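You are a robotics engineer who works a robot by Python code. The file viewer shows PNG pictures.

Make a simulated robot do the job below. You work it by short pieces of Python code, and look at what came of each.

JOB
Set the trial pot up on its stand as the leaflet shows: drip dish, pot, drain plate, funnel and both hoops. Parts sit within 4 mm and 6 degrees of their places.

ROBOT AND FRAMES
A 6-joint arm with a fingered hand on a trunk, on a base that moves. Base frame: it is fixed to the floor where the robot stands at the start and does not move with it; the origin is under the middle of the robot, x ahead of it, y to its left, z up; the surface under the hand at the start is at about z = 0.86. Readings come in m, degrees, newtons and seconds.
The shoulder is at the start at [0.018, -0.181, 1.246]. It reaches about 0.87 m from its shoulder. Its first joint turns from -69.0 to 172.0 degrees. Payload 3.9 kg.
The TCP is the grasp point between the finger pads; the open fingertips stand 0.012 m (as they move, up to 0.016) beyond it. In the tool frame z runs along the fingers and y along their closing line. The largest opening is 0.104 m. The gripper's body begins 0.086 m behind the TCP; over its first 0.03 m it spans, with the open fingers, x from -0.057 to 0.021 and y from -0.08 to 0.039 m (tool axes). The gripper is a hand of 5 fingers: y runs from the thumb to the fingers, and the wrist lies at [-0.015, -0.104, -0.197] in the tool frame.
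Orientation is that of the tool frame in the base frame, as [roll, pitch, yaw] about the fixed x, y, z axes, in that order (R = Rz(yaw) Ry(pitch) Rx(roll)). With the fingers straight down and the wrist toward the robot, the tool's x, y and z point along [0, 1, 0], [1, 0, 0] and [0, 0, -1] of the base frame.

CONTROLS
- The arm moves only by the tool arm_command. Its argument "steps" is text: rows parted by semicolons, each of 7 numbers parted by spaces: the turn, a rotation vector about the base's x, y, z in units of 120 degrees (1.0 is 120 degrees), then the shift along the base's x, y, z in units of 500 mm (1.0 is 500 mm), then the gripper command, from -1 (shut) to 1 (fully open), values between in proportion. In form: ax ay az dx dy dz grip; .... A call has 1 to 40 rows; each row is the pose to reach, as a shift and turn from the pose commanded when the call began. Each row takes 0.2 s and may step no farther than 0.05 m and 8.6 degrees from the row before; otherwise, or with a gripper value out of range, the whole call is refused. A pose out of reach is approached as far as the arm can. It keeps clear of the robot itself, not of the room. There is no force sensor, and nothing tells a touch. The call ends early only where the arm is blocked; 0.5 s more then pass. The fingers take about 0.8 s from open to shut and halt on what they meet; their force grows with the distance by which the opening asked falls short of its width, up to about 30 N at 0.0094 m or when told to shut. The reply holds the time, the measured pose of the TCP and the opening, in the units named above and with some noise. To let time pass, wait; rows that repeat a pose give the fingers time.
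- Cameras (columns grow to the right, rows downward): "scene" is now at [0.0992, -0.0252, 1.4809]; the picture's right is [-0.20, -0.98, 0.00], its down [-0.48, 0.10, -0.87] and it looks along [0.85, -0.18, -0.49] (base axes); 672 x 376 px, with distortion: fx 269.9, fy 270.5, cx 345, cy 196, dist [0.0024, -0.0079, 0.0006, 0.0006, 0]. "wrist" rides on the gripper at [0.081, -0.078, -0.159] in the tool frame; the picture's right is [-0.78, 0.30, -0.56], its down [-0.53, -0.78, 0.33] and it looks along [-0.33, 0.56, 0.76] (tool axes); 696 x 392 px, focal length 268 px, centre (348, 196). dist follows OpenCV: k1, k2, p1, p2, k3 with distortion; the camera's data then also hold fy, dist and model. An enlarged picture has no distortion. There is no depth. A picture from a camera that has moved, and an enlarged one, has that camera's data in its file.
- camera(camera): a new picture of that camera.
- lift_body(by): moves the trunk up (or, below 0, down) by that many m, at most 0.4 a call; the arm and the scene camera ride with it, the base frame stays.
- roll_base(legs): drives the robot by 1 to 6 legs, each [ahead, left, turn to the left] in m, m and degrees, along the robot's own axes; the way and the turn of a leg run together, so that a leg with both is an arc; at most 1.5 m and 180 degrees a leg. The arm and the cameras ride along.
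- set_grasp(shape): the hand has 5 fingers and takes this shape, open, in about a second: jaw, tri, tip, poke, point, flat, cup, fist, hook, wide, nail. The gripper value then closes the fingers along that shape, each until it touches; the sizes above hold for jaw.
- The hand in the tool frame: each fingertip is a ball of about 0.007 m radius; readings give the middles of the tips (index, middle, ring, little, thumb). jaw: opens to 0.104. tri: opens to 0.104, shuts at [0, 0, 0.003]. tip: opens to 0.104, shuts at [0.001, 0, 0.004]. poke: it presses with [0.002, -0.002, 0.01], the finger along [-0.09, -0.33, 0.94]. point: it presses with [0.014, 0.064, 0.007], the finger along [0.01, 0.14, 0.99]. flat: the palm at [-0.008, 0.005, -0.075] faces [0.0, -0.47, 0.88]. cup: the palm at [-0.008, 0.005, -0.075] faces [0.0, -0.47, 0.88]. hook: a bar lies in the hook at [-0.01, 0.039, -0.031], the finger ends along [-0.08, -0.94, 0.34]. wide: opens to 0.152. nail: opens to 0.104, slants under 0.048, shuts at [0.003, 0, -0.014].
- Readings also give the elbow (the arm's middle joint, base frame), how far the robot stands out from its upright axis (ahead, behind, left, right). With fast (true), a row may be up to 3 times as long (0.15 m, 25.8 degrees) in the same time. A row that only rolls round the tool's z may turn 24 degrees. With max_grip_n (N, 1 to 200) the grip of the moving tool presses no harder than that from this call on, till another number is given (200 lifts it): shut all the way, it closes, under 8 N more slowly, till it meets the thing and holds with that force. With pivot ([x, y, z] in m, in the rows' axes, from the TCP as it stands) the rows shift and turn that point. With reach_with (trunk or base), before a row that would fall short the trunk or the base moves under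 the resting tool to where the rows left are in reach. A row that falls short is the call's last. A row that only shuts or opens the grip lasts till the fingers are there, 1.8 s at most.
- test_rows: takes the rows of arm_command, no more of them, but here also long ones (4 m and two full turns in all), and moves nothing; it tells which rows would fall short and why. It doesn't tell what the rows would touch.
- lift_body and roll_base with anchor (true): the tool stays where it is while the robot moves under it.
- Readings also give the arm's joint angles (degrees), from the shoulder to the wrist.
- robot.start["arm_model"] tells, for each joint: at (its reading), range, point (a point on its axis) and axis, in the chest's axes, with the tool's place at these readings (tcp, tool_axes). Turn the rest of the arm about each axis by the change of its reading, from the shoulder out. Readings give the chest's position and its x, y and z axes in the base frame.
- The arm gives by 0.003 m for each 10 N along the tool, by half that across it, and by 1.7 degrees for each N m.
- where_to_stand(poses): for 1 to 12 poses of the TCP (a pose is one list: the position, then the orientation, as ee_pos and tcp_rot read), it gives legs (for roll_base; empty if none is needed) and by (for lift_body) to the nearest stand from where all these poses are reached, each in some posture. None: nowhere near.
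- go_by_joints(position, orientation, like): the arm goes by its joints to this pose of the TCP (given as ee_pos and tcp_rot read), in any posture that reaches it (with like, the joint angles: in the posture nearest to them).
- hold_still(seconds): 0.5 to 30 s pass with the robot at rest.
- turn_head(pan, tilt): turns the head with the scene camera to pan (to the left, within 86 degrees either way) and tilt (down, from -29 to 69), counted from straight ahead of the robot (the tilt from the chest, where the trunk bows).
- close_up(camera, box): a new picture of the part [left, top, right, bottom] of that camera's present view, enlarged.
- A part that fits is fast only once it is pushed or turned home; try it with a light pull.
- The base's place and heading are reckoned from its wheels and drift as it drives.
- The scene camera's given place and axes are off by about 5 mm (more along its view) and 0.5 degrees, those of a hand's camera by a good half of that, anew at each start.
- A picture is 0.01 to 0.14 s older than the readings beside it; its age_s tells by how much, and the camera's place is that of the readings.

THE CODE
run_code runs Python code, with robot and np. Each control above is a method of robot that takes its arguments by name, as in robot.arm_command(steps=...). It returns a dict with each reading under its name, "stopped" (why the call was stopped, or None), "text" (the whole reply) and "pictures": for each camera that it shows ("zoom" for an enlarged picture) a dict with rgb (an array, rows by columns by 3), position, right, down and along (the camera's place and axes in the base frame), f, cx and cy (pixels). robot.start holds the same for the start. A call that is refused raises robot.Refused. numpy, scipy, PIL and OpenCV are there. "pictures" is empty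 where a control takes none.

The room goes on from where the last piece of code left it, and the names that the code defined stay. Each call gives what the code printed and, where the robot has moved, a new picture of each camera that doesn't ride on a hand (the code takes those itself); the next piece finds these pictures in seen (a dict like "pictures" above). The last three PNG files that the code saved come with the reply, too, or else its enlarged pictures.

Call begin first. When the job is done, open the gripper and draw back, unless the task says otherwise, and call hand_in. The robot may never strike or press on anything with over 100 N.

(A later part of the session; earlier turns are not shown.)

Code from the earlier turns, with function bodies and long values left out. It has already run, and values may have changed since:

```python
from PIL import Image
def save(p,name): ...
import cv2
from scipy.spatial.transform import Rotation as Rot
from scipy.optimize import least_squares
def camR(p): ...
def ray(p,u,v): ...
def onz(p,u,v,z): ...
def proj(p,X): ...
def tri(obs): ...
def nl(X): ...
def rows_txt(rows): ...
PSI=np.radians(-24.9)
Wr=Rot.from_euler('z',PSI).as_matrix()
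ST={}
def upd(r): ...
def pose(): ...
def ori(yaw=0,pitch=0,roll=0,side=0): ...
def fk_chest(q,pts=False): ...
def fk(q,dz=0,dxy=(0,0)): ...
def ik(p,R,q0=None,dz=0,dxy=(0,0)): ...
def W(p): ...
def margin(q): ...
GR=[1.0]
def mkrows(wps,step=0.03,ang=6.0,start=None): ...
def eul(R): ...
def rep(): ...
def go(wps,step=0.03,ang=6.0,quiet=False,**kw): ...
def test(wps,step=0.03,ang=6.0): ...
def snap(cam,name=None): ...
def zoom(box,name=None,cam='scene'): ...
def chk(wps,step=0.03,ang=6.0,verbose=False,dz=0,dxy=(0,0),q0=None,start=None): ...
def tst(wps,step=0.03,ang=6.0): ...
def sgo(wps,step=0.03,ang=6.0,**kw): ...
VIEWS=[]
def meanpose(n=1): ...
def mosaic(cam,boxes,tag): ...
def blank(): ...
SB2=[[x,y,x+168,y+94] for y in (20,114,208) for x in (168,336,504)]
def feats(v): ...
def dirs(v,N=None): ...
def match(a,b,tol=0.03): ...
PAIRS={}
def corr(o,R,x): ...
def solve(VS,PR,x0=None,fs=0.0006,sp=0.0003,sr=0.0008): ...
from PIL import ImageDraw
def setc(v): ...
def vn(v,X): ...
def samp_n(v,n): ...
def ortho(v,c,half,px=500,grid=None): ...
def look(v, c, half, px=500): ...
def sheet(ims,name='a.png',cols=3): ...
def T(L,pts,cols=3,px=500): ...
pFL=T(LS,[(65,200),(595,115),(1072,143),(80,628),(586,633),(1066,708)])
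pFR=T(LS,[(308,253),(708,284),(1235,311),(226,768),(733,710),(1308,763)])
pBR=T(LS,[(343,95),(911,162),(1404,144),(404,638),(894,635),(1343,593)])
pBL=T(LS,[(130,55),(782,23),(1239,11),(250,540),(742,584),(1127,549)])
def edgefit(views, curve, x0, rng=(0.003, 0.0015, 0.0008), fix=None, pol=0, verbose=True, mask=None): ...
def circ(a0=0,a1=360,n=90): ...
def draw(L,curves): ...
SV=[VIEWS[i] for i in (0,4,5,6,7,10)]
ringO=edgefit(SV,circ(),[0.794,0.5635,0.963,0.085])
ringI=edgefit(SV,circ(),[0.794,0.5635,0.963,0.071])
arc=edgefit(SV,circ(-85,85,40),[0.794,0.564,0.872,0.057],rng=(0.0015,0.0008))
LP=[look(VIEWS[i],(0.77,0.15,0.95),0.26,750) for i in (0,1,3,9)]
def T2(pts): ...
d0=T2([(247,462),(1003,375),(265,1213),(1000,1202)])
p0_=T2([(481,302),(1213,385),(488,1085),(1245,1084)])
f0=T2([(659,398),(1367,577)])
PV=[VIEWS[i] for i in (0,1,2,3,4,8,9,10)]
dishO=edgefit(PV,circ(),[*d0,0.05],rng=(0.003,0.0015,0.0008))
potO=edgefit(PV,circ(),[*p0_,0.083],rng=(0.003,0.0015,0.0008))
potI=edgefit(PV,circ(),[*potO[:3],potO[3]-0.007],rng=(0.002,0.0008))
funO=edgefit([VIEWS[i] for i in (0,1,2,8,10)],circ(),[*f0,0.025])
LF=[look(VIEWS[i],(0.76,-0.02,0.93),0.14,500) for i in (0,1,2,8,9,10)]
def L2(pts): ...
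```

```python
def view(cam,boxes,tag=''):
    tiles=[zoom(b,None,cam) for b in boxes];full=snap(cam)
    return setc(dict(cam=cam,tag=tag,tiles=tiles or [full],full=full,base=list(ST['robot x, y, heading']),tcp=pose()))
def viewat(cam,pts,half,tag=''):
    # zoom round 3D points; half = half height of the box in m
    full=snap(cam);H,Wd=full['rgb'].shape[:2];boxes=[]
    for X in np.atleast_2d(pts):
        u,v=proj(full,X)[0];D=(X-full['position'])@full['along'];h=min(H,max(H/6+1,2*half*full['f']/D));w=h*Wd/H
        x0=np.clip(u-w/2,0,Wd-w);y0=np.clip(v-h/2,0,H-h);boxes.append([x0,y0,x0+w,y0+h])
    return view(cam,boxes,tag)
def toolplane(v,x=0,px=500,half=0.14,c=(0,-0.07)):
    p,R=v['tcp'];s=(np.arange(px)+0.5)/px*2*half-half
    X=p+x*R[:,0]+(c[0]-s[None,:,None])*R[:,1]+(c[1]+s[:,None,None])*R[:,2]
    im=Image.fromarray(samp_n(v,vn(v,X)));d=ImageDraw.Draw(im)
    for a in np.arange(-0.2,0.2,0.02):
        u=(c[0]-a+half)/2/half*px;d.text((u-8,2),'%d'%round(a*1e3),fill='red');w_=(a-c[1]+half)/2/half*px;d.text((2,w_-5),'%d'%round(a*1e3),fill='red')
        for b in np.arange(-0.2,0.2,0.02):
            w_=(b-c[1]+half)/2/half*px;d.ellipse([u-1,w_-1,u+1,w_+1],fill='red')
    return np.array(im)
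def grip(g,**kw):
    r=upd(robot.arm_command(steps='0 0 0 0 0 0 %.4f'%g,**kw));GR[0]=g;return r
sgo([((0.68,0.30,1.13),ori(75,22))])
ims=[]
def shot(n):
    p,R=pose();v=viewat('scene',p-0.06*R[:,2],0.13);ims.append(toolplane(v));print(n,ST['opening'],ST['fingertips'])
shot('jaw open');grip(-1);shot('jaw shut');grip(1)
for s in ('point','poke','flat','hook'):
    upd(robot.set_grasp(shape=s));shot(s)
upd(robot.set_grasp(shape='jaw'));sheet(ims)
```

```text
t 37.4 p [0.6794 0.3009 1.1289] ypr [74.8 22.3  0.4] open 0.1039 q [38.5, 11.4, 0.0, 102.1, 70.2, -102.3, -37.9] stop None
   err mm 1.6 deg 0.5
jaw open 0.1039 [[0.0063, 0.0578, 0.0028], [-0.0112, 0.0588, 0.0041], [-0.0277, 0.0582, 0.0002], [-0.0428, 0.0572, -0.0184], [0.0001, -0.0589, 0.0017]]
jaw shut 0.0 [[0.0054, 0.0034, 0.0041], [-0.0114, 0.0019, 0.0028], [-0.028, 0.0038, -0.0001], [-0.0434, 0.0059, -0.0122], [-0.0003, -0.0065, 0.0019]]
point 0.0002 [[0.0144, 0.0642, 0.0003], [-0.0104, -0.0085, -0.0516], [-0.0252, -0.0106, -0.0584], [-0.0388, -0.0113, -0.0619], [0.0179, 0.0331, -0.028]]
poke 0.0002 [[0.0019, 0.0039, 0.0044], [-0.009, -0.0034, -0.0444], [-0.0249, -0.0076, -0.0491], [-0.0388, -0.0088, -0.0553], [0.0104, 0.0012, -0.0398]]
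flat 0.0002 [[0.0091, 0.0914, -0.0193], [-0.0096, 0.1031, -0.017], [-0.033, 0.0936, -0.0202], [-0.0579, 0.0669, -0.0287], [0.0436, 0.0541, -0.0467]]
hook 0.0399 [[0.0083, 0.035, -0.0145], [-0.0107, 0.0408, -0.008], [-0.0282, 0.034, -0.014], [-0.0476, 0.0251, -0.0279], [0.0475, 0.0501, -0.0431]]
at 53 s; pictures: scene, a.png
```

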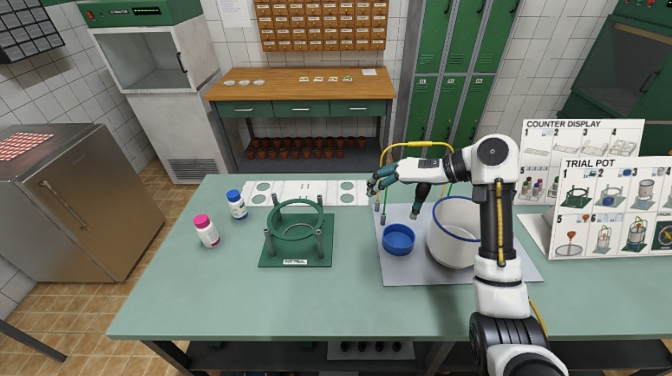

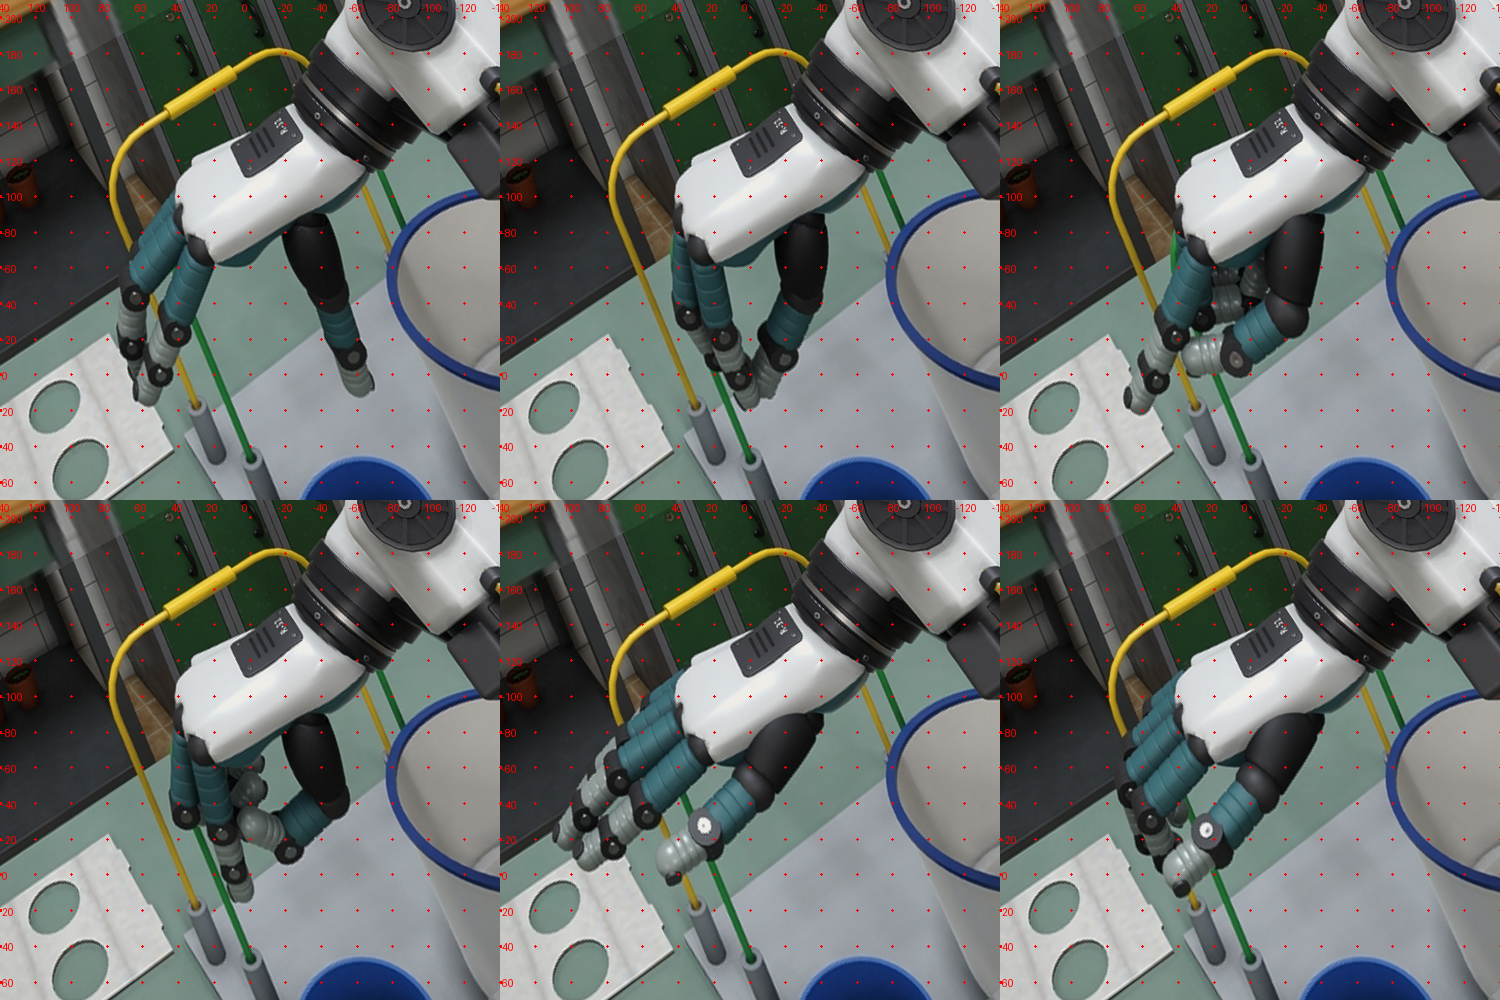

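```python
def rz(a): return Rot.from_euler('z',a,degrees=True).as_matrix()
b=ST['robot x, y, heading'];bw=Wr.T@np.array([b[0],b[1],0]);hw=b[2]-np.degrees(PSI);print(bw,hw,GR)
def ikb(p,R,B,dz=0,q0=[40,20,0,90,0,-60,0]):
    # B=(n,l,heading) hypothetical base; map the target into the present base's surroundings
    b=ST['robot x, y, heading'];bw=Wr.T@np.array([b[0],b[1],0]);hw=b[2]-np.degrees(PSI)
    M=rz(hw-B[2]);return ik(M@(np.array(p)-[B[0],B[1],0])+bw,M@R,q0,dz)
def hv(y): return np.array([np.cos(np.radians(y)),np.sin(np.radians(y)),0])
c=np.array([0.7936,0.5634,0]);Z=np.array([0,0,1.])
KP=dict(dishpick=(np.array([0.767,0.247,0.895])-0.049*hv(10),ori(10,15)),dishput=(np.array([0.64,0.5635,0.9])-0.049*hv(10),ori(10,15)),
 push0=(np.array([0.64,0.5635,0.89])-ori(22,0)@[-0.021,0.098,-0.018],ori(22,0)),push1=(np.array([0.74,0.5635,0.89])-ori(22,0)@[-0.021,0.098,-0.018],ori(22,0)),
 potpick=(np.array([0.742,0.087,1.0])-0.08*hv(-15),ori(-15,25)),potput=(c+1.07*Z-0.08*hv(25),ori(25,25)),pothi=(c+1.16*Z-0.08*hv(25),ori(25,25)),
 plate=((0.822,-0.072,1.02),ori(-30,45)),platehi=(c+1.28*Z,ori(30,45)),fun=((0.69,-0.038,0.918),ori(-30,10)),funput=(c+1.19*Z,ori(30,10)),
 gpick=((0.862,0.189,1.104),ori(0,20)),ypick=((0.929,0.191,1.133),ori(0,20)),gput=(c+1.18*Z,ori(45,20)),ghi=(c+1.35*Z,ori(45,20)),yput=(c+1.21*Z,ori(-45,20)),yhi=(c+1.3*Z,ori(-45,20)))
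for B in [(0.16,0.50,20),(0.16,0.55,25),(0.16,0.62,20)]:
    print(B)
    for k,(p,R) in KP.items():
        q,e=ikb(p,R,B);print('   %-9s'%k,q.round(0),'e%.3f m%.0f'%(e,margin(q)))
```

```text
[0.1541 0.3969 0.    ] 0.8999999999999986 [1]
(0.16, 0.5, 20)
   dishpick  [-15.  41.   0. 103.  16. -37.  32.] e0.000 m41
   dishput   [ -9. -23.   0. 114. -13. -53.  -4.] e0.043 m0
   push0     [ -9. -23.   0. 116.  -9. -71. -14.] e0.031 m0
   push1     [  5. -19.   0. 101. -16. -69.  -6.] e0.000 m4
   potpick   [-48.  76.   0. 111. -26. -61. 119.] e0.048 m18
   potput    [ 16. -12.   0. 119.  -4. -73. -10.] e0.000 m11
   pothi     [ 28. -13.   0. 123.  -6. -89. -10.] e0.000 m10
   plate     [ -5.  59.   0.  56. -57. -22. 129.] e0.000 m43
   platehi   [ 40.  -7.   0. 115.   5. -73.  -8.] e0.000 m16
   fun       [-50.  82.   0.  81.   1. -26. 118.] e0.010 m16
   funput    [ 50.  -7.   0.  95.   0. -98.  -6.] e0.000 m16
   gpick     [ 20.  49.   0.  94.  28. -60.  25.] e0.000 m50
   ypick     [ 41.  38.   0.  74.  24. -62.   9.] e0.000 m53
   gput      [ 44.   1.   0. 102.  22. -91. -14.] e0.000 m24
   ghi       [  68.    1.    0.   94.   23. -106.   -8.] e0.000 m9
   yput      [ 59. -23.   0.  59. -69. -97.  59.] e0.005 m0
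   yhi       [  70.  -23.    0.   56.  -68. -102.   54.] e0.000 m0
(0.16, 0.55, 25)
   dishpick  [-35.  63.   0.  95.  -8. -17.  80.] e0.000 m31
   dishput   [-15. -23.   0. 119. -26. -50.   5.] e0.001 m0
   push0     [-16. -20.   0. 123. -14. -69.  -8.] e0.000 m3
   push1     [ -0.  -5.   0. 110.  -6. -72.   1.] e0.000 m18
   potpick   [-63.  80.   0.  99. -38. -67. 146.] e0.083 m3
   potput    [  8.  11.   0. 127.   7. -72.   7.] e0.000 m17
   pothi     [ 21.  13.   0. 132.  10. -90.   8.] e0.000 m12
   plate     [-18.  69.   0.  44. -74. -20. 165.] e0.000 m7
   platehi   [ 34.  15.   0. 123.  16. -72.   6.] e0.000 m21
   fun       [-58.  84.   0.  57. -43.  -4. 172.] e0.023 m0
   funput    [  45.    9.    0.  105.   13. -103.   -0.] e0.000 m12
   gpick     [-13.  83.   0.  92.  37. -32.  57.] e0.006 m52
   ypick     [ 31.  55.   0.  75.  37. -55.  13.] e0.000 m60
   gput      [ 37.  21.   0. 110.  36. -88.  -4.] e0.000 m27
   ghi       [  64.   18.    0.  102.   37. -108.   -2.] e0.000 m7
   yput      [ 53. -15.   0.  75. -66. -99.  50.] e0.000 m8
   yhi       [  65.  -14.    0.   71.  -66. -105.   44.] e0.000 m9
(0.16, 0.62, 20)
   dishpick  [-28.  62.   0.  91.  24. -14.  44.] e0.000 m38
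   dishput   [-17. -12.   0. 123. -15. -53.   4.] e0.000 m11
   push0     [-18.  -7.   0. 126.  -3. -71.  -6.] e0.000 m16
   push1     [ -2.   3.   0. 112.   4. -72.  -1.] e0.000 m26
   potpick   [-62.  85.   0.  79. -54. -48. 169.] e0.079 m3
   potput    [  5.  24.   0. 127.  19. -67.  11.] e0.000 m17
   pothi     [ 16.  29.   0. 133.  24. -82.  16.] e0.000 m11
   plate     [37. 53.  0.  9. 11. 17. 30.] e0.000 m7
   platehi   [ 31.  26.   0. 122.  28. -67.   9.] e0.000 m22
   fun       [-29.  72.   0.  61.  41. -15.  59.] e0.000 m37
   funput    [  45.   15.    0.  105.   23. -102.   -1.] e0.000 m13
   gpick     [ 13.  66.   0.  82.  49. -44.  18.] e0.000 m62
   ypick     [ 46.  49.   0.  58.  40. -55.  -6.] e0.000 m56
   gput      [ 37.  27.   0. 109.  46. -86.  -7.] e0.000 m29
   ghi       [  64.   23.    0.  100.   46. -106.   -3.] e0.000 m9
   yput      [ 50. -13.   0.  81. -62. -97.  44.] e0.000 m10
   yhi       [  63.  -12.    0.   77.  -62. -103.   38.] e0.000 m11
at 53 s; pictures: none, as the robot has not moved
```

```python
KP['dishpick']=(np.array([0.767,0.247,0.895])-0.049*hv(0),ori(0,15))
KP['potpick']=(np.array([0.742,0.087,1.0])-0.08*hv(0),ori(0,25))
for B in [(0.154,0.40,0),(0.154,0.72,0),(0.154,0.80,0)]:
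    print(B)
    for k,(p,R) in KP.items():
        q,e=ikb(p,R,B)
        if e<0.03: print('   %-9s'%k,q.round(0),'e%.3f m%.0f'%(e,margin(q)))
```

```text
(0.154, 0.4, 0)
   dishpick  [ 13. -11.   0.  90. -11. -51.  -0.] e0.000 m12
   potpick   [  0.  24.   0. 116.  14. -53.  13.] e0.000 m28
   plate     [ 29.  21.   0.  57. -56. -19.  76.] e0.000 m44
   fun       [ 15.  23.   0.  86.  -1. -59.  33.] e0.000 m46
   gpick     [ 46.  -2.   0.  75.  -2. -64.   0.] e0.000 m21
   ypick     [ 62.  -2.   0.  49.  -2. -54.   1.] e0.000 m21
(0.154, 0.72, 0)
   dishpick  [ 19.  34.   0.  72.  44. -43. -15.] e0.000 m57
   dishput   [ -7.  -8.   0. 118.   4. -60. -16.] e0.000 m15
   push0     [ -6.  -3.   0. 119.  11. -78. -22.] e0.000 m20
   push1     [ 10.  -2.   0. 100.  12. -75. -22.] e0.000 m21
   potpick   [ 14.  61.   0.  65.  92. -36. -39.] e0.000 m63
   potput    [ 21.  11.   0. 112.  32. -73. -15.] e0.000 m32
   pothi     [ 31.  12.   0. 117.  32. -86.  -9.] e0.000 m27
   platehi   [ 44.  10.   0. 106.  40. -70. -13.] e0.000 m33
   funput    [ 55.   1.   0.  86.  22. -98. -19.] e0.000 m17
   gpick     [ 76.  30.   0.  18.  41. -46. -41.] e0.007 m16
   gput      [ 52.   9.   0.  87.  45. -91. -28.] e0.000 m24
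   ghi       [  74.    8.    0.   78.   45. -102.  -21.] e0.000 m13
   yput      [ 54. -23.   0.  72. -59. -85.  41.] e0.000 m0
   yhi       [ 66. -22.   0.  68. -57. -93.  37.] e0.000 m1
(0.154, 0.8, 0)
   dishpick  [ 30.  39.   0.  51.  61. -42. -36.] e0.000 m49
   dishput   [ -9.  13.   0. 117.  17. -55.  -5.] e0.000 m27
   push0     [ -9.  19.   0. 118.  28. -71. -13.] e0.000 m26
   push1     [ 10.  13.   0.  99.  26. -73. -20.] e0.000 m36
   potpick   [ 50.  55.   0.  22.  88. -51. -72.] e0.014 m20
   potput    [ 19.  28.   0. 109.  48. -65. -13.] e0.000 m35
   pothi     [ 29.  31.   0. 113.  49. -75.  -6.] e0.000 m31
   platehi   [ 43.  25.   0. 102.  55. -64. -14.] e0.000 m42
   funput    [ 56.  12.   0.  83.  34. -97. -20.] e0.000 m18
   gput      [ 53.  20.   0.  81.  56. -90. -33.] e0.000 m25
   ghi       [  76.   18.    0.   71.   53. -102.  -27.] e0.000 m13
   yput      [ 53. -13.   0.  77. -49. -86.  35.] e0.000 m10
   yhi       [ 65. -13.   0.  73. -48. -93.  31.] e0.000 m10
at 53 s; pictures: none, as the robot has not moved
```

```python
def dirsc(v,N): 
    d=np.c_[N,np.ones(len(N))]@v['Rc'].T;return d/np.linalg.norm(d,axis=1,keepdims=True)
def buildmap(VS,PR):
    par={}
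    def fd(a):
        while par.setdefault(a,a)!=a: par[a]=par[par[a]];a=par[a]
        return a
    for (i,j),I in PR.items():
        if not len(I): continue
        a,b=VS[i],VS[j];da=dirsc(a,a['N'][I[:,0]]);db=dirsc(b,b['N'][I[:,1]]);n=np.cross(b['oc']-a['oc'],da);n/=np.linalg.norm(n,axis=1,keepdims=True)
        for x,y in I[np.abs((n*db).sum(1))<0.0012]: par[fd((i,x))]=fd((j,y))
    G={}
    for k in list(par): G.setdefault(fd(k),[]).append(k)
    X=[];D=[];own=[]
    for g in G.values():
        if len({i for i,_ in g})<3: continue
        O=np.array([VS[i]['oc'] for i,_ in g]);d=np.array([dirsc(VS[i],VS[i]['N'][[k]])[0] for i,k in g])
        M=np.eye(3)-d[:,:,None]*d[:,None,:];A=M.sum(0)
        if np.linalg.eigvalsh(A)[0]/len(g)<0.002: continue
        P=np.linalg.solve(A,np.einsum('nij,nj->i',M,O));r=P-O;e=np.linalg.norm(np.cross(r,d),axis=1)/np.linalg.norm(r,axis=1)
        if e.max()>0.0015 or ((r*d).sum(1)<0).any(): continue
        for i,k in g: D.append(VS[i]['D'][k]);own.append(len(X))
        X.append(P)
    return np.array(X),np.array(D),np.array(own)
MX,MD,MO=buildmap(VIEWS,PAIRS);print(len(MX),((MX[:,0]<1.2)&(MX[:,2]>0.84)).sum(),((MX[:,0]<1.2)&(MX[:,2]>0.84)&(MX[:,1]>0.35)).sum())
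T0=np.zeros(3)
def pose():
    return Wr.T@(np.array(ST['ee_pos'])-T0), Wr.T@Rot.from_euler('xyz',ST['tcp_rot'],degrees=True).as_matrix()
def W(p):
    q=dict(p);q['position']=Wr.T@(np.array(p['position'],float)-T0)
    for k in('right','down','along'): q[k]=Wr.T@np.array(p[k],float)
    return q
def fk(q,dz=0,dxy=(0,0)):
    C=Wr.T@np.array(ST['chest axes']).T;c=Wr.T@(np.array(ST['chest position'])-T0)+np.array([dxy[0],dxy[1],dz])
    p,R,P=fk_chest(q);return C@p+c,C@R,P@C.T+c
def basew():
    b=ST['robot x, y, heading'];p=Wr.T@(np.array([b[0],b[1],0])-T0);return np.array([p[0],p[1],b[2]-np.degrees(np.arctan2(Wr[1,0],Wr[0,0]))])
def ikb(p,R,B,dz=0,q0=[40,20,0,90,0,-60,0]):
    bw=basew();M=rz(bw[2]-B[2]);return ik(M@(np.array(p)-[B[0],B[1],0])+[bw[0],bw[1],0],M@R,q0,dz)
def locate(vs,apply=False,full=False):
    global Wr,T0
    obs=[]
    for v in vs:
        feats(v);m=cv2.BFMatcher().knnMatch(v['D'],MD,k=6);I=[]
        for ms in m:
            o=[x for x in ms if MO[x.trainIdx]!=MO[ms[0].trainIdx]]
            if not o or ms[0].distance<0.8*o[0].distance: I.append((ms[0].queryIdx,MO[ms[0].trainIdx]))
        I=np.array(I);N=v['N'][I[:,0]];P=MX[I[:,1]];k=np.linalg.norm(vn(v,P)-N,axis=1)<0.08;obs.append((v,N[k],P[k]))
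    c=np.array([0.79,0.56,0.95])
    def f(x,s=None):
        Rm=Rot.from_rotvec([x[4],x[5],x[2]] if full else [0,0,x[2]]).as_matrix();t=np.array([x[0],x[1],x[3] if full else 0])
        e=np.concatenate([(vn(v,(P-c)@Rm.T+c+t)-N)*np.where(P[:,:1]<1.3,1,0.4) for v,N,P in obs])
        return e if s is None else e.ravel()/s
    x=np.zeros(6 if full else 3)
    for s in (0.02,0.005,0.0015,0.0007): x=least_squares(f,x,args=(s,),loss='cauchy',x_scale=0.001).x
    e=np.linalg.norm(f(x),axis=1);near=np.concatenate([P[:,0]<1.3 for v,N,P in obs])
    print('locate: n',len(e),'inl',(e<0.002).sum(),'near inl',((e<0.002)&near).sum(),'med near mrad %.2f'%(1e3*np.median(e[near&(e<0.005)])),'shift mm',(x[:2]*1e3).round(2),'deg %.3f'%np.degrees(x[2]),(x[3]*1e3,np.degrees(x[4:])) if full else '')
    if apply:
        Rm=rz(np.degrees(x[2]));t=c+[x[0],x[1],0]-Rm@c     # old work coords = Rm*new + t
        T0=T0+Wr@t;Wr=Wr@Rm
        for v in vs:
            v['oc']=Rm.T@(v['oc']-t);v['Rc']=Rm.T@v['Rc'];v['tcp']=(Rm.T@(v['tcp'][0]-t),Rm.T@v['tcp'][1])
    return x
v=view('scene',SB2);locate([v]);locate([v],full=True);blank()
```

```text
392 146 95
locate: n 282 inl 204 near inl 79 med near mrad 0.29 shift mm [-0.17  0.09] deg 0.007 
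locate: n 282 inl 203 near inl 79 med near mrad 0.29 shift mm [-0.02  0.04] deg 0.003 (np.float64(-0.20526819440198674), array([-0.0041,  0.0174]))
at 56 s; pictures: a.png
```

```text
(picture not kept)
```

```python
sgo([((0.62,0.17,1.12),ori(10,20))])
def drive(n,l,h=0):
    b=basew();d=rz(-b[2])@np.array([n-b[0],l-b[1],0]);legs=[[round(d[0],4),round(d[1],4),0]]
    if abs(h-b[2])>1.5: legs.append([0,0,round(h-b[2],2)])
    r=upd(robot.roll_base(legs=legs));upd(robot.hold_still(seconds=1));print('base',basew(),r['stopped'])
drive(0.154,0.74)
SB3=[[x,y,x+168,y+94] for y in (20,114,208) for x in (168,336)]+[[504,208,672,302]]
v=view('scene',SB3);locate([v],full=True);locate([v],apply=True);locate([v]);print(basew());blank()
```

```text
t 60.9 p [0.6192 0.1696 1.1218] ypr [10.3 19.8  0. ] open 0.0953 q [13.7, 15.4, 0.0, 137.3, 19.0, -91.8, 6.3] stop None
   err mm 2.0 deg 0.4
base [0.1562 0.7454 0.8   ] None
locate: n 162 inl 105 near inl 16 med near mrad 0.55 shift mm [ 0.68 -1.66] deg -0.142 (np.float64(-0.1750316176203315), array([0.0001, 0.0292]))
locate: n 162 inl 105 near inl 16 med near mrad 0.56 shift mm [ 0.39 -1.6 ] deg -0.142 
locate: n 161 inl 105 near inl 16 med near mrad 0.56 shift mm [ 0. -0.] deg -0.000 
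[0.1553 0.7455 0.9417]
at 65 s; pictures: scene, a.png
```

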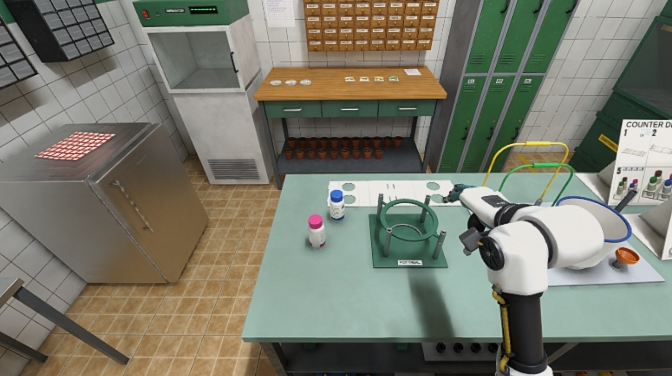

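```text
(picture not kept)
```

```python
print(ST['opening'],ST['shape'],ST['fingertips'])
vs=viewat('scene',[0.7936,0.5634,0.93],0.12)
edgefit([vs],circ(),ringO,fix=[2,3]);edgefit([vs],circ(),ringI,fix=[2,3]);edgefit([vs],circ(-85,85,40),arc,fix=[2,3],rng=(0.0015,0.0008))
upd(robot.set_grasp(shape='tri'));print(ST['opening'],ST['fingertips'])
for g in (0,-0.4,-0.7,-1,1):
    grip(g);print(g,ST['opening'],ST['fingertips'])
sheet(draw([look(vs,[0.7936,0.5634,0.93],0.14,700)],[circ()(ringO)[0],np.array([pFL,pFR,pBR,pBL])]),cols=1)
```

```text
0.0953 jaw [[0.0061, 0.0588, 0.0027], [-0.0109, 0.0593, 0.0039], [-0.0278, 0.0595, -0.0001], [-0.0433, 0.057, -0.0184], [0.0001, -0.0596, 0.001]]
[0.7937 0.5635 0.9608 0.086 ] [(87, 0.1)]
[0.7936 0.5634 0.9594 0.0714] [(80, 0.13)]
[0.7931 0.5637 0.875  0.056 ] [(33, 0.11)]
0.095 [[0.0091, 0.0589, 0.003], [-0.0093, 0.0591, 0.0047], [-0.0249, -0.0074, -0.0531], [-0.0374, -0.0083, -0.0556], [0.0001, -0.0596, 0.001]]
0 0.0508 [[0.0097, 0.0325, 0.0036], [-0.0089, 0.0328, 0.0035], [-0.0246, -0.0065, -0.0561], [-0.0374, -0.0085, -0.0624], [0.0003, -0.0331, 0.0028]]
-0.4 0.0284 [[0.0087, 0.0214, 0.0037], [-0.0091, 0.0205, 0.0038], [-0.0246, -0.0065, -0.0561], [-0.0356, -0.0081, -0.0618], [0.001, -0.0206, 0.0029]]
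-0.7 0.0146 [[0.0094, 0.0146, 0.004], [-0.0088, 0.0147, 0.0041], [-0.0246, -0.0065, -0.0561], [-0.0356, -0.0081, -0.0618], [-0.0003, -0.0156, 0.0024]]
-1 0.0 [[0.0091, 0.0046, 0.0046], [-0.0077, 0.0052, 0.003], [-0.0246, -0.0065, -0.0561], [-0.0356, -0.0081, -0.0618], [0.0004, -0.0033, 0.003]]
1 0.0946 [[0.0095, 0.0579, 0.003], [-0.0079, 0.0592, 0.0028], [-0.0249, -0.0076, -0.055], [-0.0356, -0.0081, -0.0618], [0.0, -0.0602, 0.0014]]
at 79 s; pictures: scene, a.png
```

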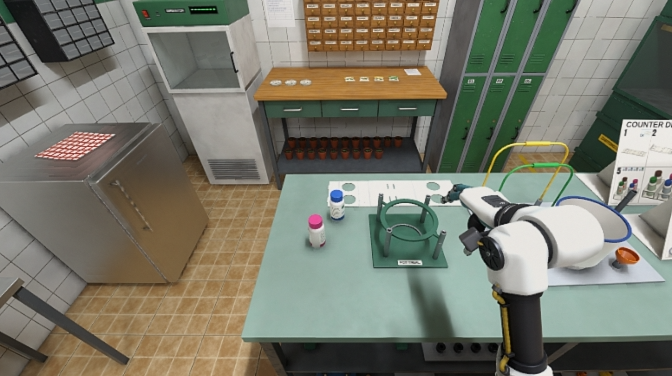

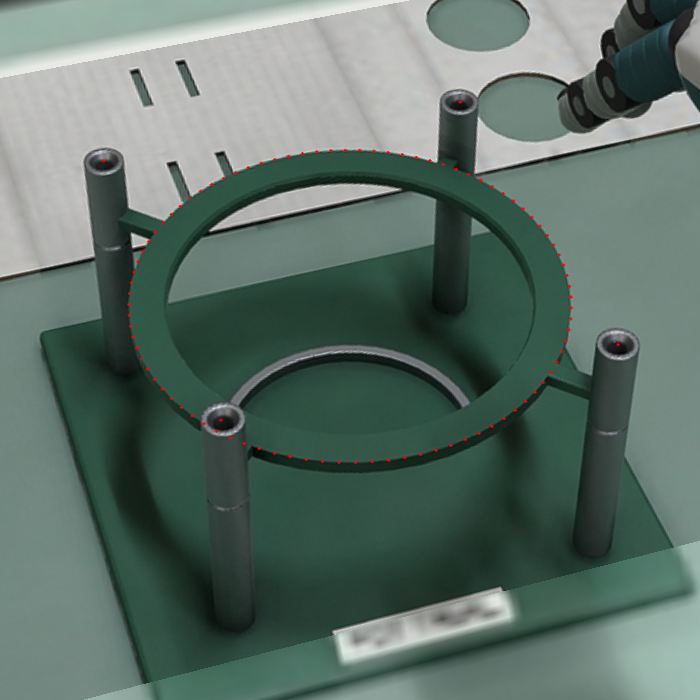

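```python
def fine(p,R,n=3,tol=0.0006):
    for i in range(n):
        pp,RR=pose();e=np.linalg.norm(pp-p);ea=np.degrees(Rot.from_matrix(RR@R.T).magnitude())
        if e<tol and ea<0.25: break
        go([(p,R)],quiet=True)
    rep()
cD=np.array([0.7671,0.2469,0]);yawD=-20;RD=ori(yawD,8)
gD=cD-0.0487*hv(yawD)
sgo([((0.62,0.27,1.08),ori(-10,12),-0.3),(gD+0.97*Z,RD,-0.3)])
fine(gD+0.95*Z,RD)
vw=viewat('wrist',cD+0.9*Z,0.08);vs=viewat('scene',cD+0.92*Z,0.1)
edgefit([vw],circ(),dishO,fix=[2,3]);
sheet(draw([look(vw,cD+0.92*Z,0.1,600),look(vs,cD+0.92*Z,0.12,600)],[circ()(dishO)[0],[gD+0.9087*Z]]),cols=2)
```

```text
NOT MOVED: would fall short: row 5, 6, 7, 8, 9, 10 (row 5: the arm can't take that pose from this posture; short by 0.005 m and 0.0 degrees; another posture of the arm reaches the last pose; with reach_with the robot looks for a place from which the rows are in reach)
fingertips at the last pose, as now bent (base frame): [[0.812, -0.1, 0.975], [0.8, -0.112, 0.975], [0.736, -0.072, 1.023], [0.727, -0.079, 1.03], [0.722, -0.023, 0.96]]
5 [-13.  77.   0. 125.  32. -50.  54.] e0.0075
6 [-13.  78.   0. 121.  34. -49.  54.] e0.0122
7 [-13.  79.   0. 118.  37. -48.  53.] e0.0155
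8 [-13.  80.   0. 114.  39. -47.  52.] e0.0172
chk False rows 14 minmargin 8 maxstep 17 q [ 22.  32.   0.  82.  18. -62.  18.]
Traceback (most recent call last):
  File "code30", line 10, in <module>
    sgo([((0.62,0.27,1.08),ori(-10,12),-0.3),(gD+0.97*Z,RD,-0.3)])
    ~~~^^^^^^^^^^^^^^^^^^^^^^^^^^^^^^^^^^^^^^^^^^^^^^^^^^^^^^^^^^^
  File "code12", line 14, in sgo
    if 'would fall short: row' in t: print('NOT MOVED:',t);chk(wps,step,ang);raise RuntimeError('unreachable')
                                                                             ^^^^^^^^^^^^^^^^^^^^^^^^^^^^^^^^^
RuntimeError: unreachable
at 81 s; pictures: scene
```

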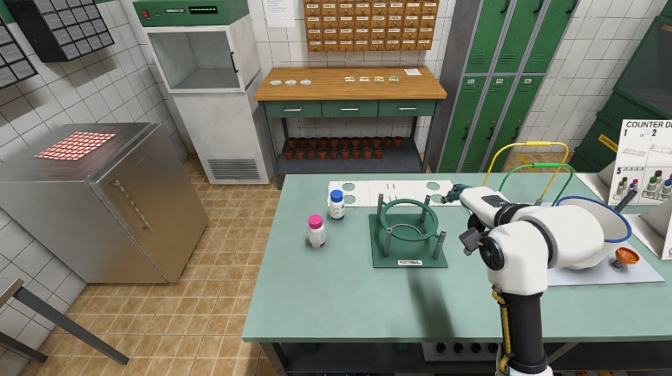

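```python
rep()
sgo([((0.68,0.42,1.10),ori(-10,10),-0.3),((0.71,0.28,1.04),RD),(gD+0.97*Z,RD,-0.3)])
fine(gD+0.95*Z,RD)
vw=viewat('wrist',cD+0.9*Z,0.08);vs=viewat('scene',cD+0.92*Z,0.1)
edgefit([vw],circ(),dishO,fix=[2,3]);
sheet(draw([look(vw,cD+0.92*Z,0.1,600),look(vs,cD+0.92*Z,0.12,600)],[circ()(dishO)[0],[gD+0.9087*Z]]),cols=2)
```

```text
t 79.2 p [0.6215 0.5119 1.1218] ypr [10.2 19.7  0. ] open 0.0946 q [13.9, 15.0, 0.0, 137.2, 18.8, -92.0, 6.0] stop None
t 86.7 p [0.7204 0.2626 0.9697] ypr [-19.9   7.9   0.1] open 0.0355 q [22.0, 32.1, 0.0, 83.4, 17.6, -63.1, 18.3] stop None
   err mm 1.4 deg 0.2
t 89.0 p [0.7187 0.263  0.9514] ypr [-19.9   8.   -0.1] open 0.0355 q [20.9, 31.0, 0.0, 81.8, 16.4, -60.5, 18.1] stop None
   err mm 3.0 deg 0.1
t 89.0 p [0.7187 0.263  0.9514] ypr [-19.9   8.   -0.1] open 0.0355 q [20.9, 31.0, 0.0, 81.8, 16.4, -60.5, 18.1] stop None
[0.7677 0.2462 0.9087 0.0485] [(78, 0.23)]
at 89 s; pictures: scene, a.png
```

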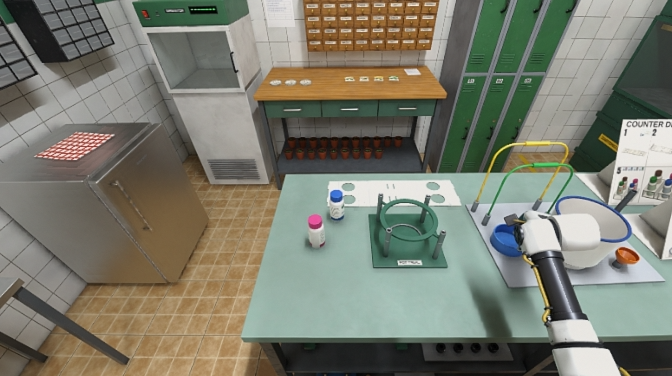

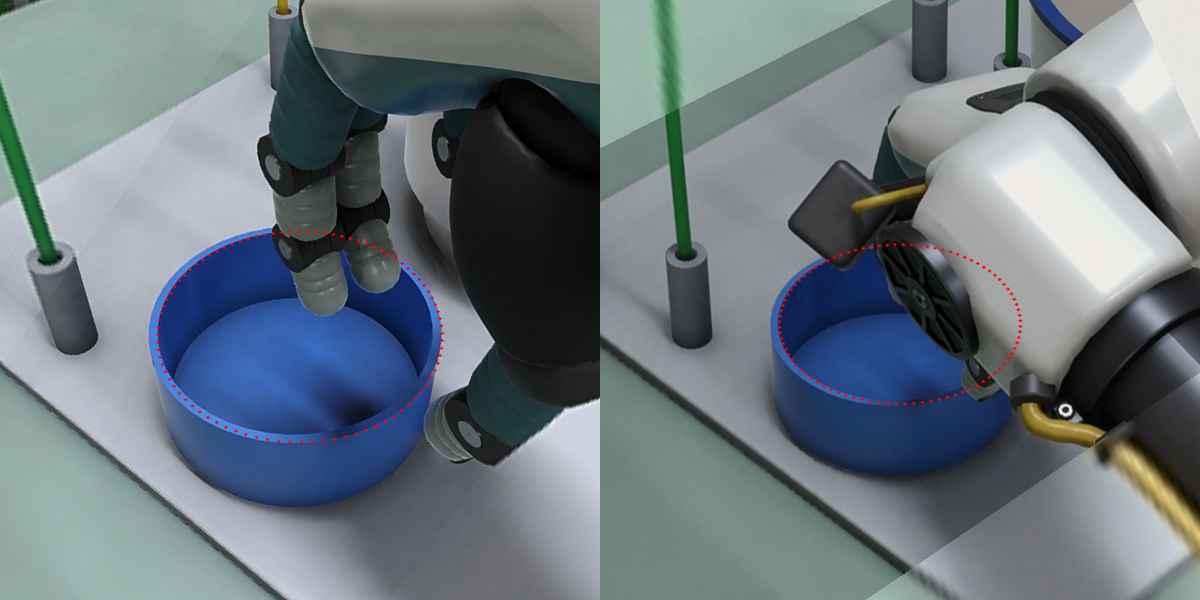

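```python
def rel(d=(0,0,0),rv=(0,0,0),g=None,n=1,hold=0,**kw):
    g=GR[0] if g is None else g
    rows=[np.r_[Wr@np.array(rv,float)/120*k/n,Wr@np.array(d,float)/0.5*k/n,g] for k in range(1,n+1)]
    rows+= [rows[-1]]*hold
    r=upd(robot.arm_command(steps=rows_txt(rows),**kw));GR[0]=g;return r
p0,_=pose()
for d in [(0,0,0),(0,0,0),(0.002,0,0),(0.002,0,0),(-0.002,0,0),(-0.002,0,0),(0,0.002,0),(0,-0.002,0),(0,0,0.002),(0,0,-0.002),(0.0005,0,0),(0.0005,0,0),(0.0005,0,0),(0.0005,0,0)]:
    r=rel(d);p1,R1=pose();t1=ST['time'];upd(robot.hold_still(seconds=0.5));p2,R2=pose();print(d,t1,((p1-p0)*1e3).round(1),((p2-p0)*1e3).round(1),eul(R2).round(1),ST['chest position'])
```

```text
(0, 0, 0) 89.2 [ 0.1 -0.   0. ] [ 0.3 -0.1  0.2] [-19.9   8.   -0.1] [0.4263, 0.6151, 1.3273]
(0, 0, 0) 90.0 [ 0.3 -0.2  0.2] [ 0.3 -0.2  0.2] [-19.9   8.   -0.1] [0.4263, 0.6151, 1.3273]
(0.002, 0, 0) 91.0 [ 1.6  1.5 -0.2] [ 1.6  1.6 -0.2] [-19.9   8.   -0.1] [0.4263, 0.6151, 1.3273]
(0.002, 0, 0) 92.0 [ 3.7  1.1 -0.3] [ 3.6  1.1 -0.5] [-19.9   8.   -0.1] [0.4264, 0.6151, 1.3273]
(-0.002, 0, 0) 93.0 [ 4.7  1.8 -1.6] [ 4.7  1.8 -1.4] [-19.9   8.   -0.1] [0.4264, 0.6151, 1.3273]
(-0.002, 0, 0) 93.9 [ 2.5 -0.2  0.3] [ 2.5 -0.1  0.3] [-19.9   8.   -0.1] [0.4264, 0.6151, 1.3273]
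(0, 0.002, 0) 94.9 [ 1.9  1.6 -0.5] [ 1.9  1.7 -0.7] [-19.9   8.   -0.1] [0.4264, 0.6151, 1.3273]
(0, -0.002, 0) 95.9 [ 2.4  1.5 -1.2] [ 2.5  1.5 -1. ] [-19.9   8.   -0.1] [0.4264, 0.6151, 1.3273]
(0, 0, 0.002) 96.9 [1.2 1.2 2.1] [1.2 1.1 2.1] [-19.9   8.   -0.1] [0.4264, 0.6151, 1.3273]
(0, 0, -0.002) 97.9 [ 1.7  1.7 -0.5] [ 1.6  1.7 -0.5] [-19.9   8.   -0.1] [0.4264, 0.6151, 1.3273]
(0.0005, 0, 0) 98.7 [ 1.6  1.7 -0.5] [ 1.7  1.8 -0.4] [-19.9   8.   -0.1] [0.4264, 0.6151, 1.3273]
(0.0005, 0, 0) 99.7 [ 3.1  0.7 -0.1] [ 3.1  0.8 -0.2] [-19.9   8.   -0.1] [0.4263, 0.6151, 1.3273]
(0.0005, 0, 0) 100.5 [ 3.   0.9 -0.3] [ 3.   0.9 -0.4] [-19.9   8.   -0.1] [0.4264, 0.6151, 1.3273]
(0.0005, 0, 0) 101.6 [ 4.4  0.8 -1. ] [ 4.2  0.9 -1.1] [-19.9   8.   -0.1] [0.4264, 0.6151, 1.3273]
at 102 s; pictures: scene
```

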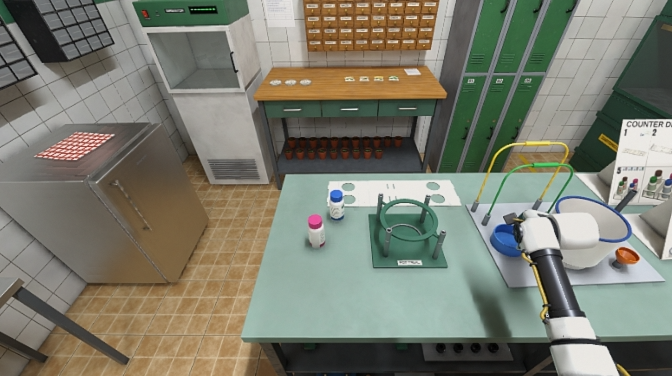

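```python
CMD={}
def cmd_set(p,R): CMD['p']=Wr@p+T0;CMD['R']=Wr@R
def cmd_get(): return Wr.T@(CMD['p']-T0),Wr.T@CMD['R']
def cmd_reset(): cmd_set(*pose())
cmd_reset()
def cmd_filter(pe,Re,alpha):
    p,R=pose();rv=Rot.from_matrix(R@Re.T).as_rotvec()
    if alpha>0 and (np.linalg.norm(p-pe)>0.008 or ST.get('stopped')): alpha=1
    cmd_set(pe+alpha*(p-pe),Rot.from_rotvec(rv*alpha).as_matrix()@Re)
    return p-pe,np.degrees(rv)
def go(wps,step=0.03,ang=6.0,quiet=False,alpha=0.3,hold=0,**kw):
    rows,g,(pe,Re)=mkrows(wps,step,ang,cmd_get());rows+=[rows[-1]]*hold
    assert len(rows)<=40,len(rows)
    r=upd(robot.arm_command(steps=rows_txt(rows),**kw));GR[0]=g
    e,ea=cmd_filter(pe,Re,alpha)
    if not quiet or r['stopped'] or np.linalg.norm(e)>0.004: rep();print('   err mm',(e*1e3).round(1),'deg',ea.round(1))
    return r
def tst(wps,step=0.03,ang=6.0):
    rows,g,_=mkrows(wps,step,ang,cmd_get());return robot.test_rows(steps=rows_txt(rows))
def drive(n,l,h=0):
    b=basew();d=rz(-b[2])@np.array([n-b[0],l-b[1],0]);legs=[[round(d[0],4),round(d[1],4),0]]
    if abs(h-b[2])>1.5: legs.append([0,0,round(h-b[2],2)])
    r=upd(robot.roll_base(legs=legs));upd(robot.hold_still(seconds=1));cmd_reset();print('base',basew(),r['stopped'])
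cD=np.array([0.7674,0.2466,0]);gD=cD-0.0487*hv(yawD)
sgo([(gD+0.92*Z,RD)],step=0.015)
sgo([(gD+0.892*Z,RD)],step=0.01)
vw=viewat('wrist',gD+0.9*Z,0.07)
sheet([look(vw,gD+0.9*Z,0.08,600)],cols=1)
```

```text
t 103.2 p [0.7216 0.2636 0.9198] ypr [-19.9   8.   -0.1] open 0.0355 q [20.9, 29.1, 0.0, 76.9, 15.1, -55.6, 16.9] stop None
   err mm [-0.   0.3 -0.2] deg [-0.1  0.   0. ]
t 104.3 p [0.7205 0.2638 0.8938] ypr [-19.9   8.   -0.1] open 0.0355 q [20.7, 27.7, 0.0, 72.8, 14.2, -51.3, 16.2] stop None
   err mm [-1.1  0.6  1.8] deg [-0.1  0.   0. ]
at 104 s; pictures: scene, a.png
```

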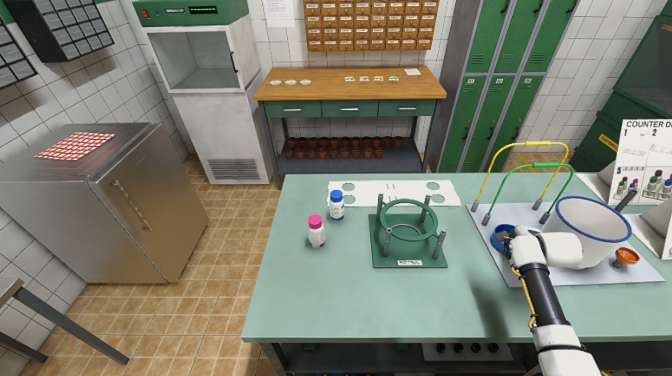

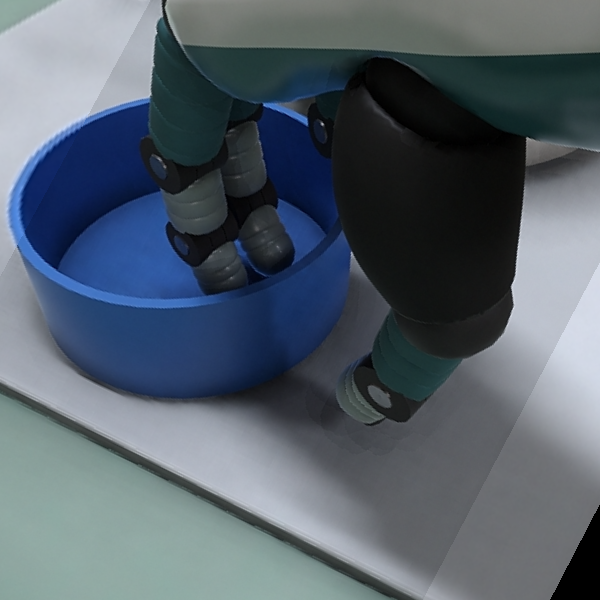

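```python
grip(-1,max_grip_n=20);print(ST['opening'],ST['fingertips']);rep()
sgo([(gD+0.935*Z,RD)],step=0.008);print(ST['fingertips'])
def circ3(a0=0,a1=360,n=90,dz=0):
    a=np.radians(np.linspace(a0,a1,n,endpoint=False))
    def f(x):
        Rm=Rot.from_rotvec([x[4],x[5],0]).as_matrix()
        return x[:3]+np.c_[x[3]*np.cos(a),x[3]*np.sin(a),dz+0*a]@Rm.T,np.c_[-np.sin(a),np.cos(a),0*a]@Rm.T
    return f
c0=cD+0.95*Z
vw=viewat('wrist',c0,0.08);vs=viewat('scene',c0,0.1)
sheet(draw([look(vw,c0,0.09,600),look(vs,c0,0.09,600)],[circ()([*c0,0.0505])[0]]),cols=2)
```

```text
0.0002 [[0.0091, 0.0046, 0.0039], [-0.009, 0.0071, 0.0042], [-0.0244, -0.0069, -0.0586], [-0.0356, -0.0078, -0.0642], [0.0004, -0.007, 0.0028]]
t 106.3 p [0.72   0.2637 0.8934] ypr [-19.9   8.   -0.1] open 0.0002 q [20.6, 27.7, 0.0, 72.8, 14.2, -51.3, 16.2] stop None
t 108.0 p [0.7217 0.2622 0.9346] ypr [-19.9   7.9  -0.1] open 0.0002 q [21.4, 29.9, 0.0, 78.7, 15.7, -58.0, 17.2] stop None
   err mm [ 0.1 -1.1 -0.4] deg [-0.1  0.1  0. ]
[[0.0052, 0.0052, 0.0039], [-0.0074, 0.0071, 0.0031], [-0.0242, -0.0044, -0.0655], [-0.0372, -0.0058, -0.071], [-0.0018, -0.0065, 0.002]]
at 108 s; pictures: scene, a.png
```

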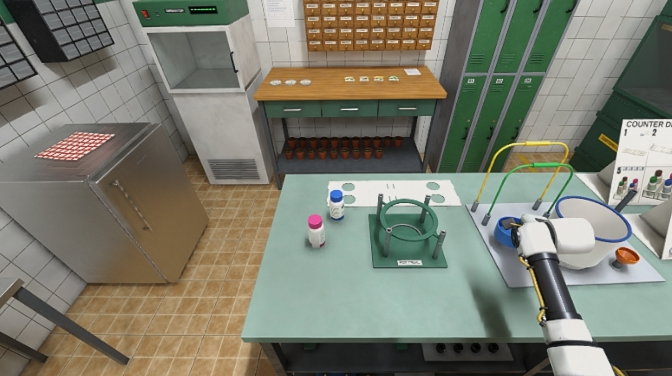

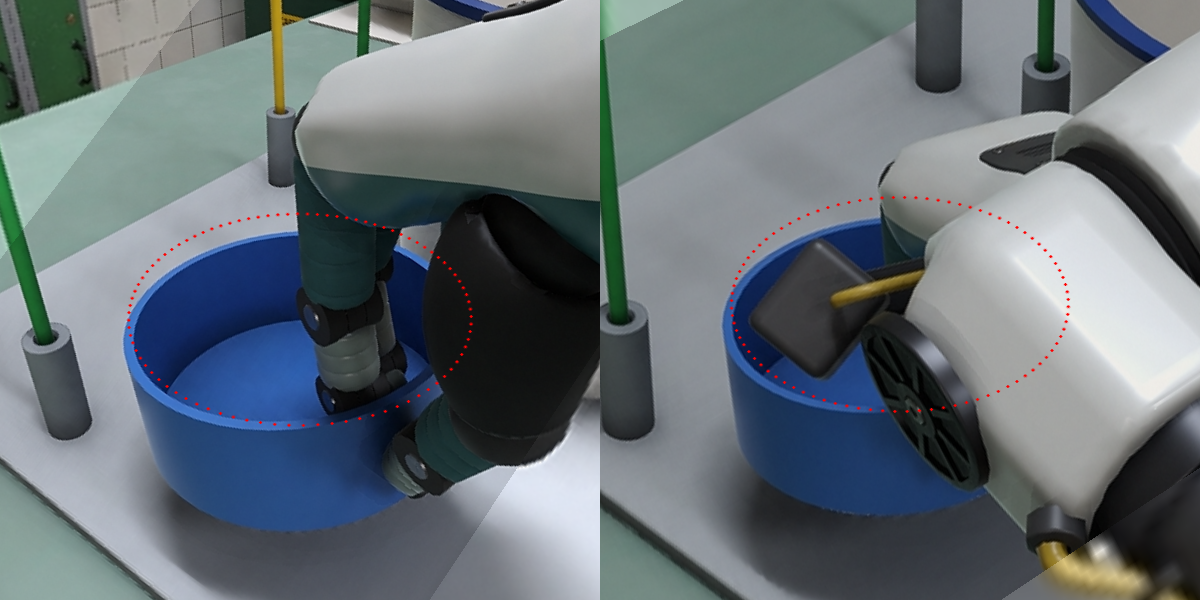

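```python
def fitpts(LP_,curve,x0,fix=()):
    x=np.array(x0,float);free=[i for i in range(len(x)) if i not in fix]
    def f(y):
        xx=x.copy();xx[free]=y;P,Tn=curve(xx);E=[]
        for l,pts in LP_:
            uv=proj(l,P);t=proj(l,P+1e-4*Tn)-uv;t/=np.linalg.norm(t,axis=1,keepdims=True)
            for q in np.array(pts,float)+0.5:
                k=np.linalg.norm(uv-q,axis=1).argmin();d=q-uv[k];E.append(d[0]*t[k,1]-d[1]*t[k,0])
        return np.array(E)
    s=least_squares(f,x[free],x_scale=0.001);x[free]=s.x;print('fitpts',x.round(4),'rms px %.2f'%np.sqrt(np.mean(s.fun**2)));return x
lw,ls=look(vw,c0,0.09,600),look(vs,c0,0.09,600)
x=fitpts([(lw,[(124,340),(150,290),(200,253),(290,231),(150,393),(210,423),(280,430),(350,420),(410,393)]),(ls,[(123,330),(150,272),(210,233),(270,219),(150,382),(200,407),(250,414)])],circ3(n=720),[*c0,0.0505,0,0],fix=[3])
print('tilt deg',np.degrees(x[4:]))
p,R=pose();dish_t=R.T@(x[:3]-p);dish_ax=R.T@Rot.from_rotvec([x[4],x[5],0]).as_matrix()[:,2];print(dish_t,dish_ax)
sheet(draw([lw,ls],[circ3()(x)[0],circ3(dz=-0.0435)(x)[0]]),cols=2)
```

```text
fitpts [ 0.7708  0.2474  0.9437  0.0505 -0.0232  0.0947] rms px 1.13
tilt deg [-1.3319  5.4254]
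[ 0.0028  0.052  -0.002 ] [ 0.0523  0.217  -0.9748]
at 108 s; pictures: a.png
```

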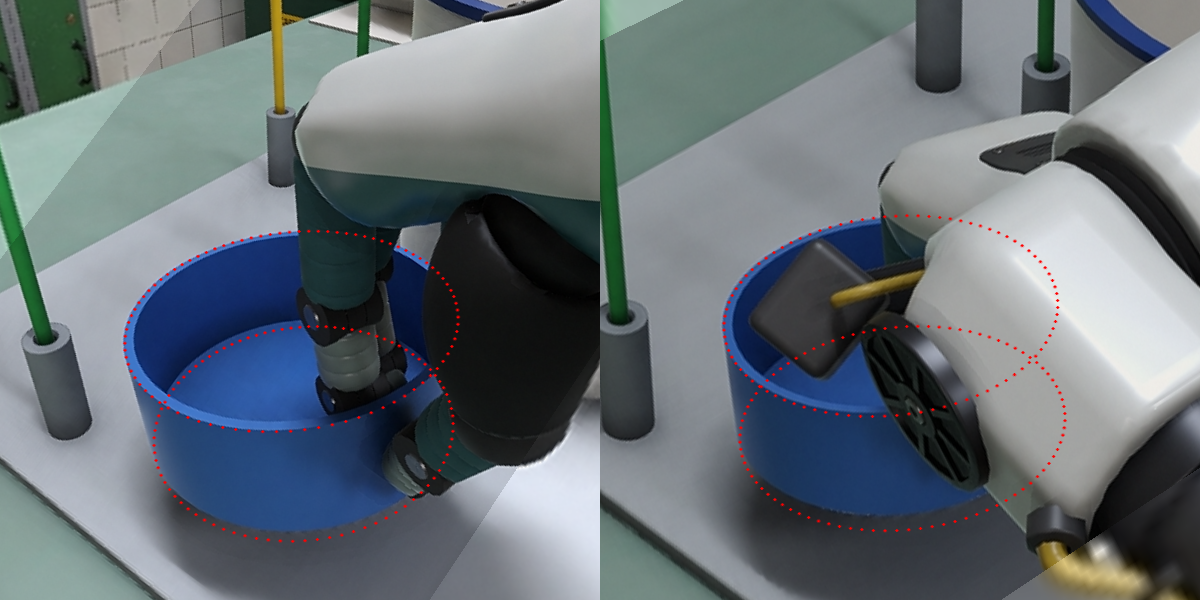

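```python
def level(ax_t,yaw,Rb=None):
    Rb=ori(yaw,0) if Rb is None else Rb
    a=Rb@ax_t;a=a/np.linalg.norm(a);v=np.cross(a,Z);s=np.linalg.norm(v)
    return Rot.from_rotvec(v/max(s,1e-9)*np.arctan2(s,a@Z)).as_matrix()@Rb
def obj(c,R,t): return (np.array(c,float)-R@t,R)
R1=level(dish_ax,-10);R2=level(dish_ax,0);print(eul(R2))
sgo([obj((0.73,0.30,0.96),R1,dish_t),obj((0.68,0.38,0.96),R1,dish_t),obj((0.635,0.46,0.95),R2,dish_t),obj((0.635,0.5634,0.935),R2,dish_t)],step=0.02)
p,R=pose();c0=p+R@dish_t
vw=viewat('wrist',c0,0.08);vs=viewat('scene',c0,0.1)
xd=np.r_[c0,0.0505,0,0]
lw,ls=look(vw,c0,0.11,600),look(vs,c0,0.14,600)
sheet(draw([lw,ls],[circ3()(xd)[0],circ3(dz=-0.04)(xd)[0]]),cols=2)
```

```text
[-0.3376 12.5316  3.074 ]
NOT MOVED: would fall short: row 18, 19, 20 (row 18: the arm would meet the robot's body; short by 0.003 m and 0.0 degrees; another posture of the arm reaches the last pose; with reach_with the robot looks for a place from which the rows are in reach)
fingertips at the last pose, as now bent (base frame): [[0.774, 0.264, 0.919], [0.77, 0.253, 0.919], [0.737, 0.244, 0.983], [0.73, 0.234, 0.987], [0.761, 0.263, 0.918]]
chk True rows 20 minmargin 13 maxstep 6 q [ -7. -10.   0. 122.  -4. -65.  -4.]
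Traceback (most recent call last):
  File "code36", line 8, in <module>
    sgo([obj((0.73,0.30,0.96),R1,dish_t),obj((0.68,0.38,0.96),R1,dish_t),obj((0.635,0.46,0.95),R2,dish_t),obj((0.635,0.5634,0.935),R2,dish_t)],step=0.02)
    ~~~^^^^^^^^^^^^^^^^^^^^^^^^^^^^^^^^^^^^^^^^^^^^^^^^^^^^^^^^^^^^^^^^^^^^^^^^^^^^^^^^^^^^^^^^^^^^^^^^^^^^^^^^^^^^^^^^^^^^^^^^^^^^^^^^^^^^^^^^^^^^^^^^^^
  File "code12", line 14, in sgo
    if 'would fall short: row' in t: print('NOT MOVED:',t);chk(wps,step,ang);raise RuntimeError('unreachable')
                                                                             ^^^^^^^^^^^^^^^^^^^^^^^^^^^^^^^^^
RuntimeError: unreachable
at 108 s; pictures: scene
```

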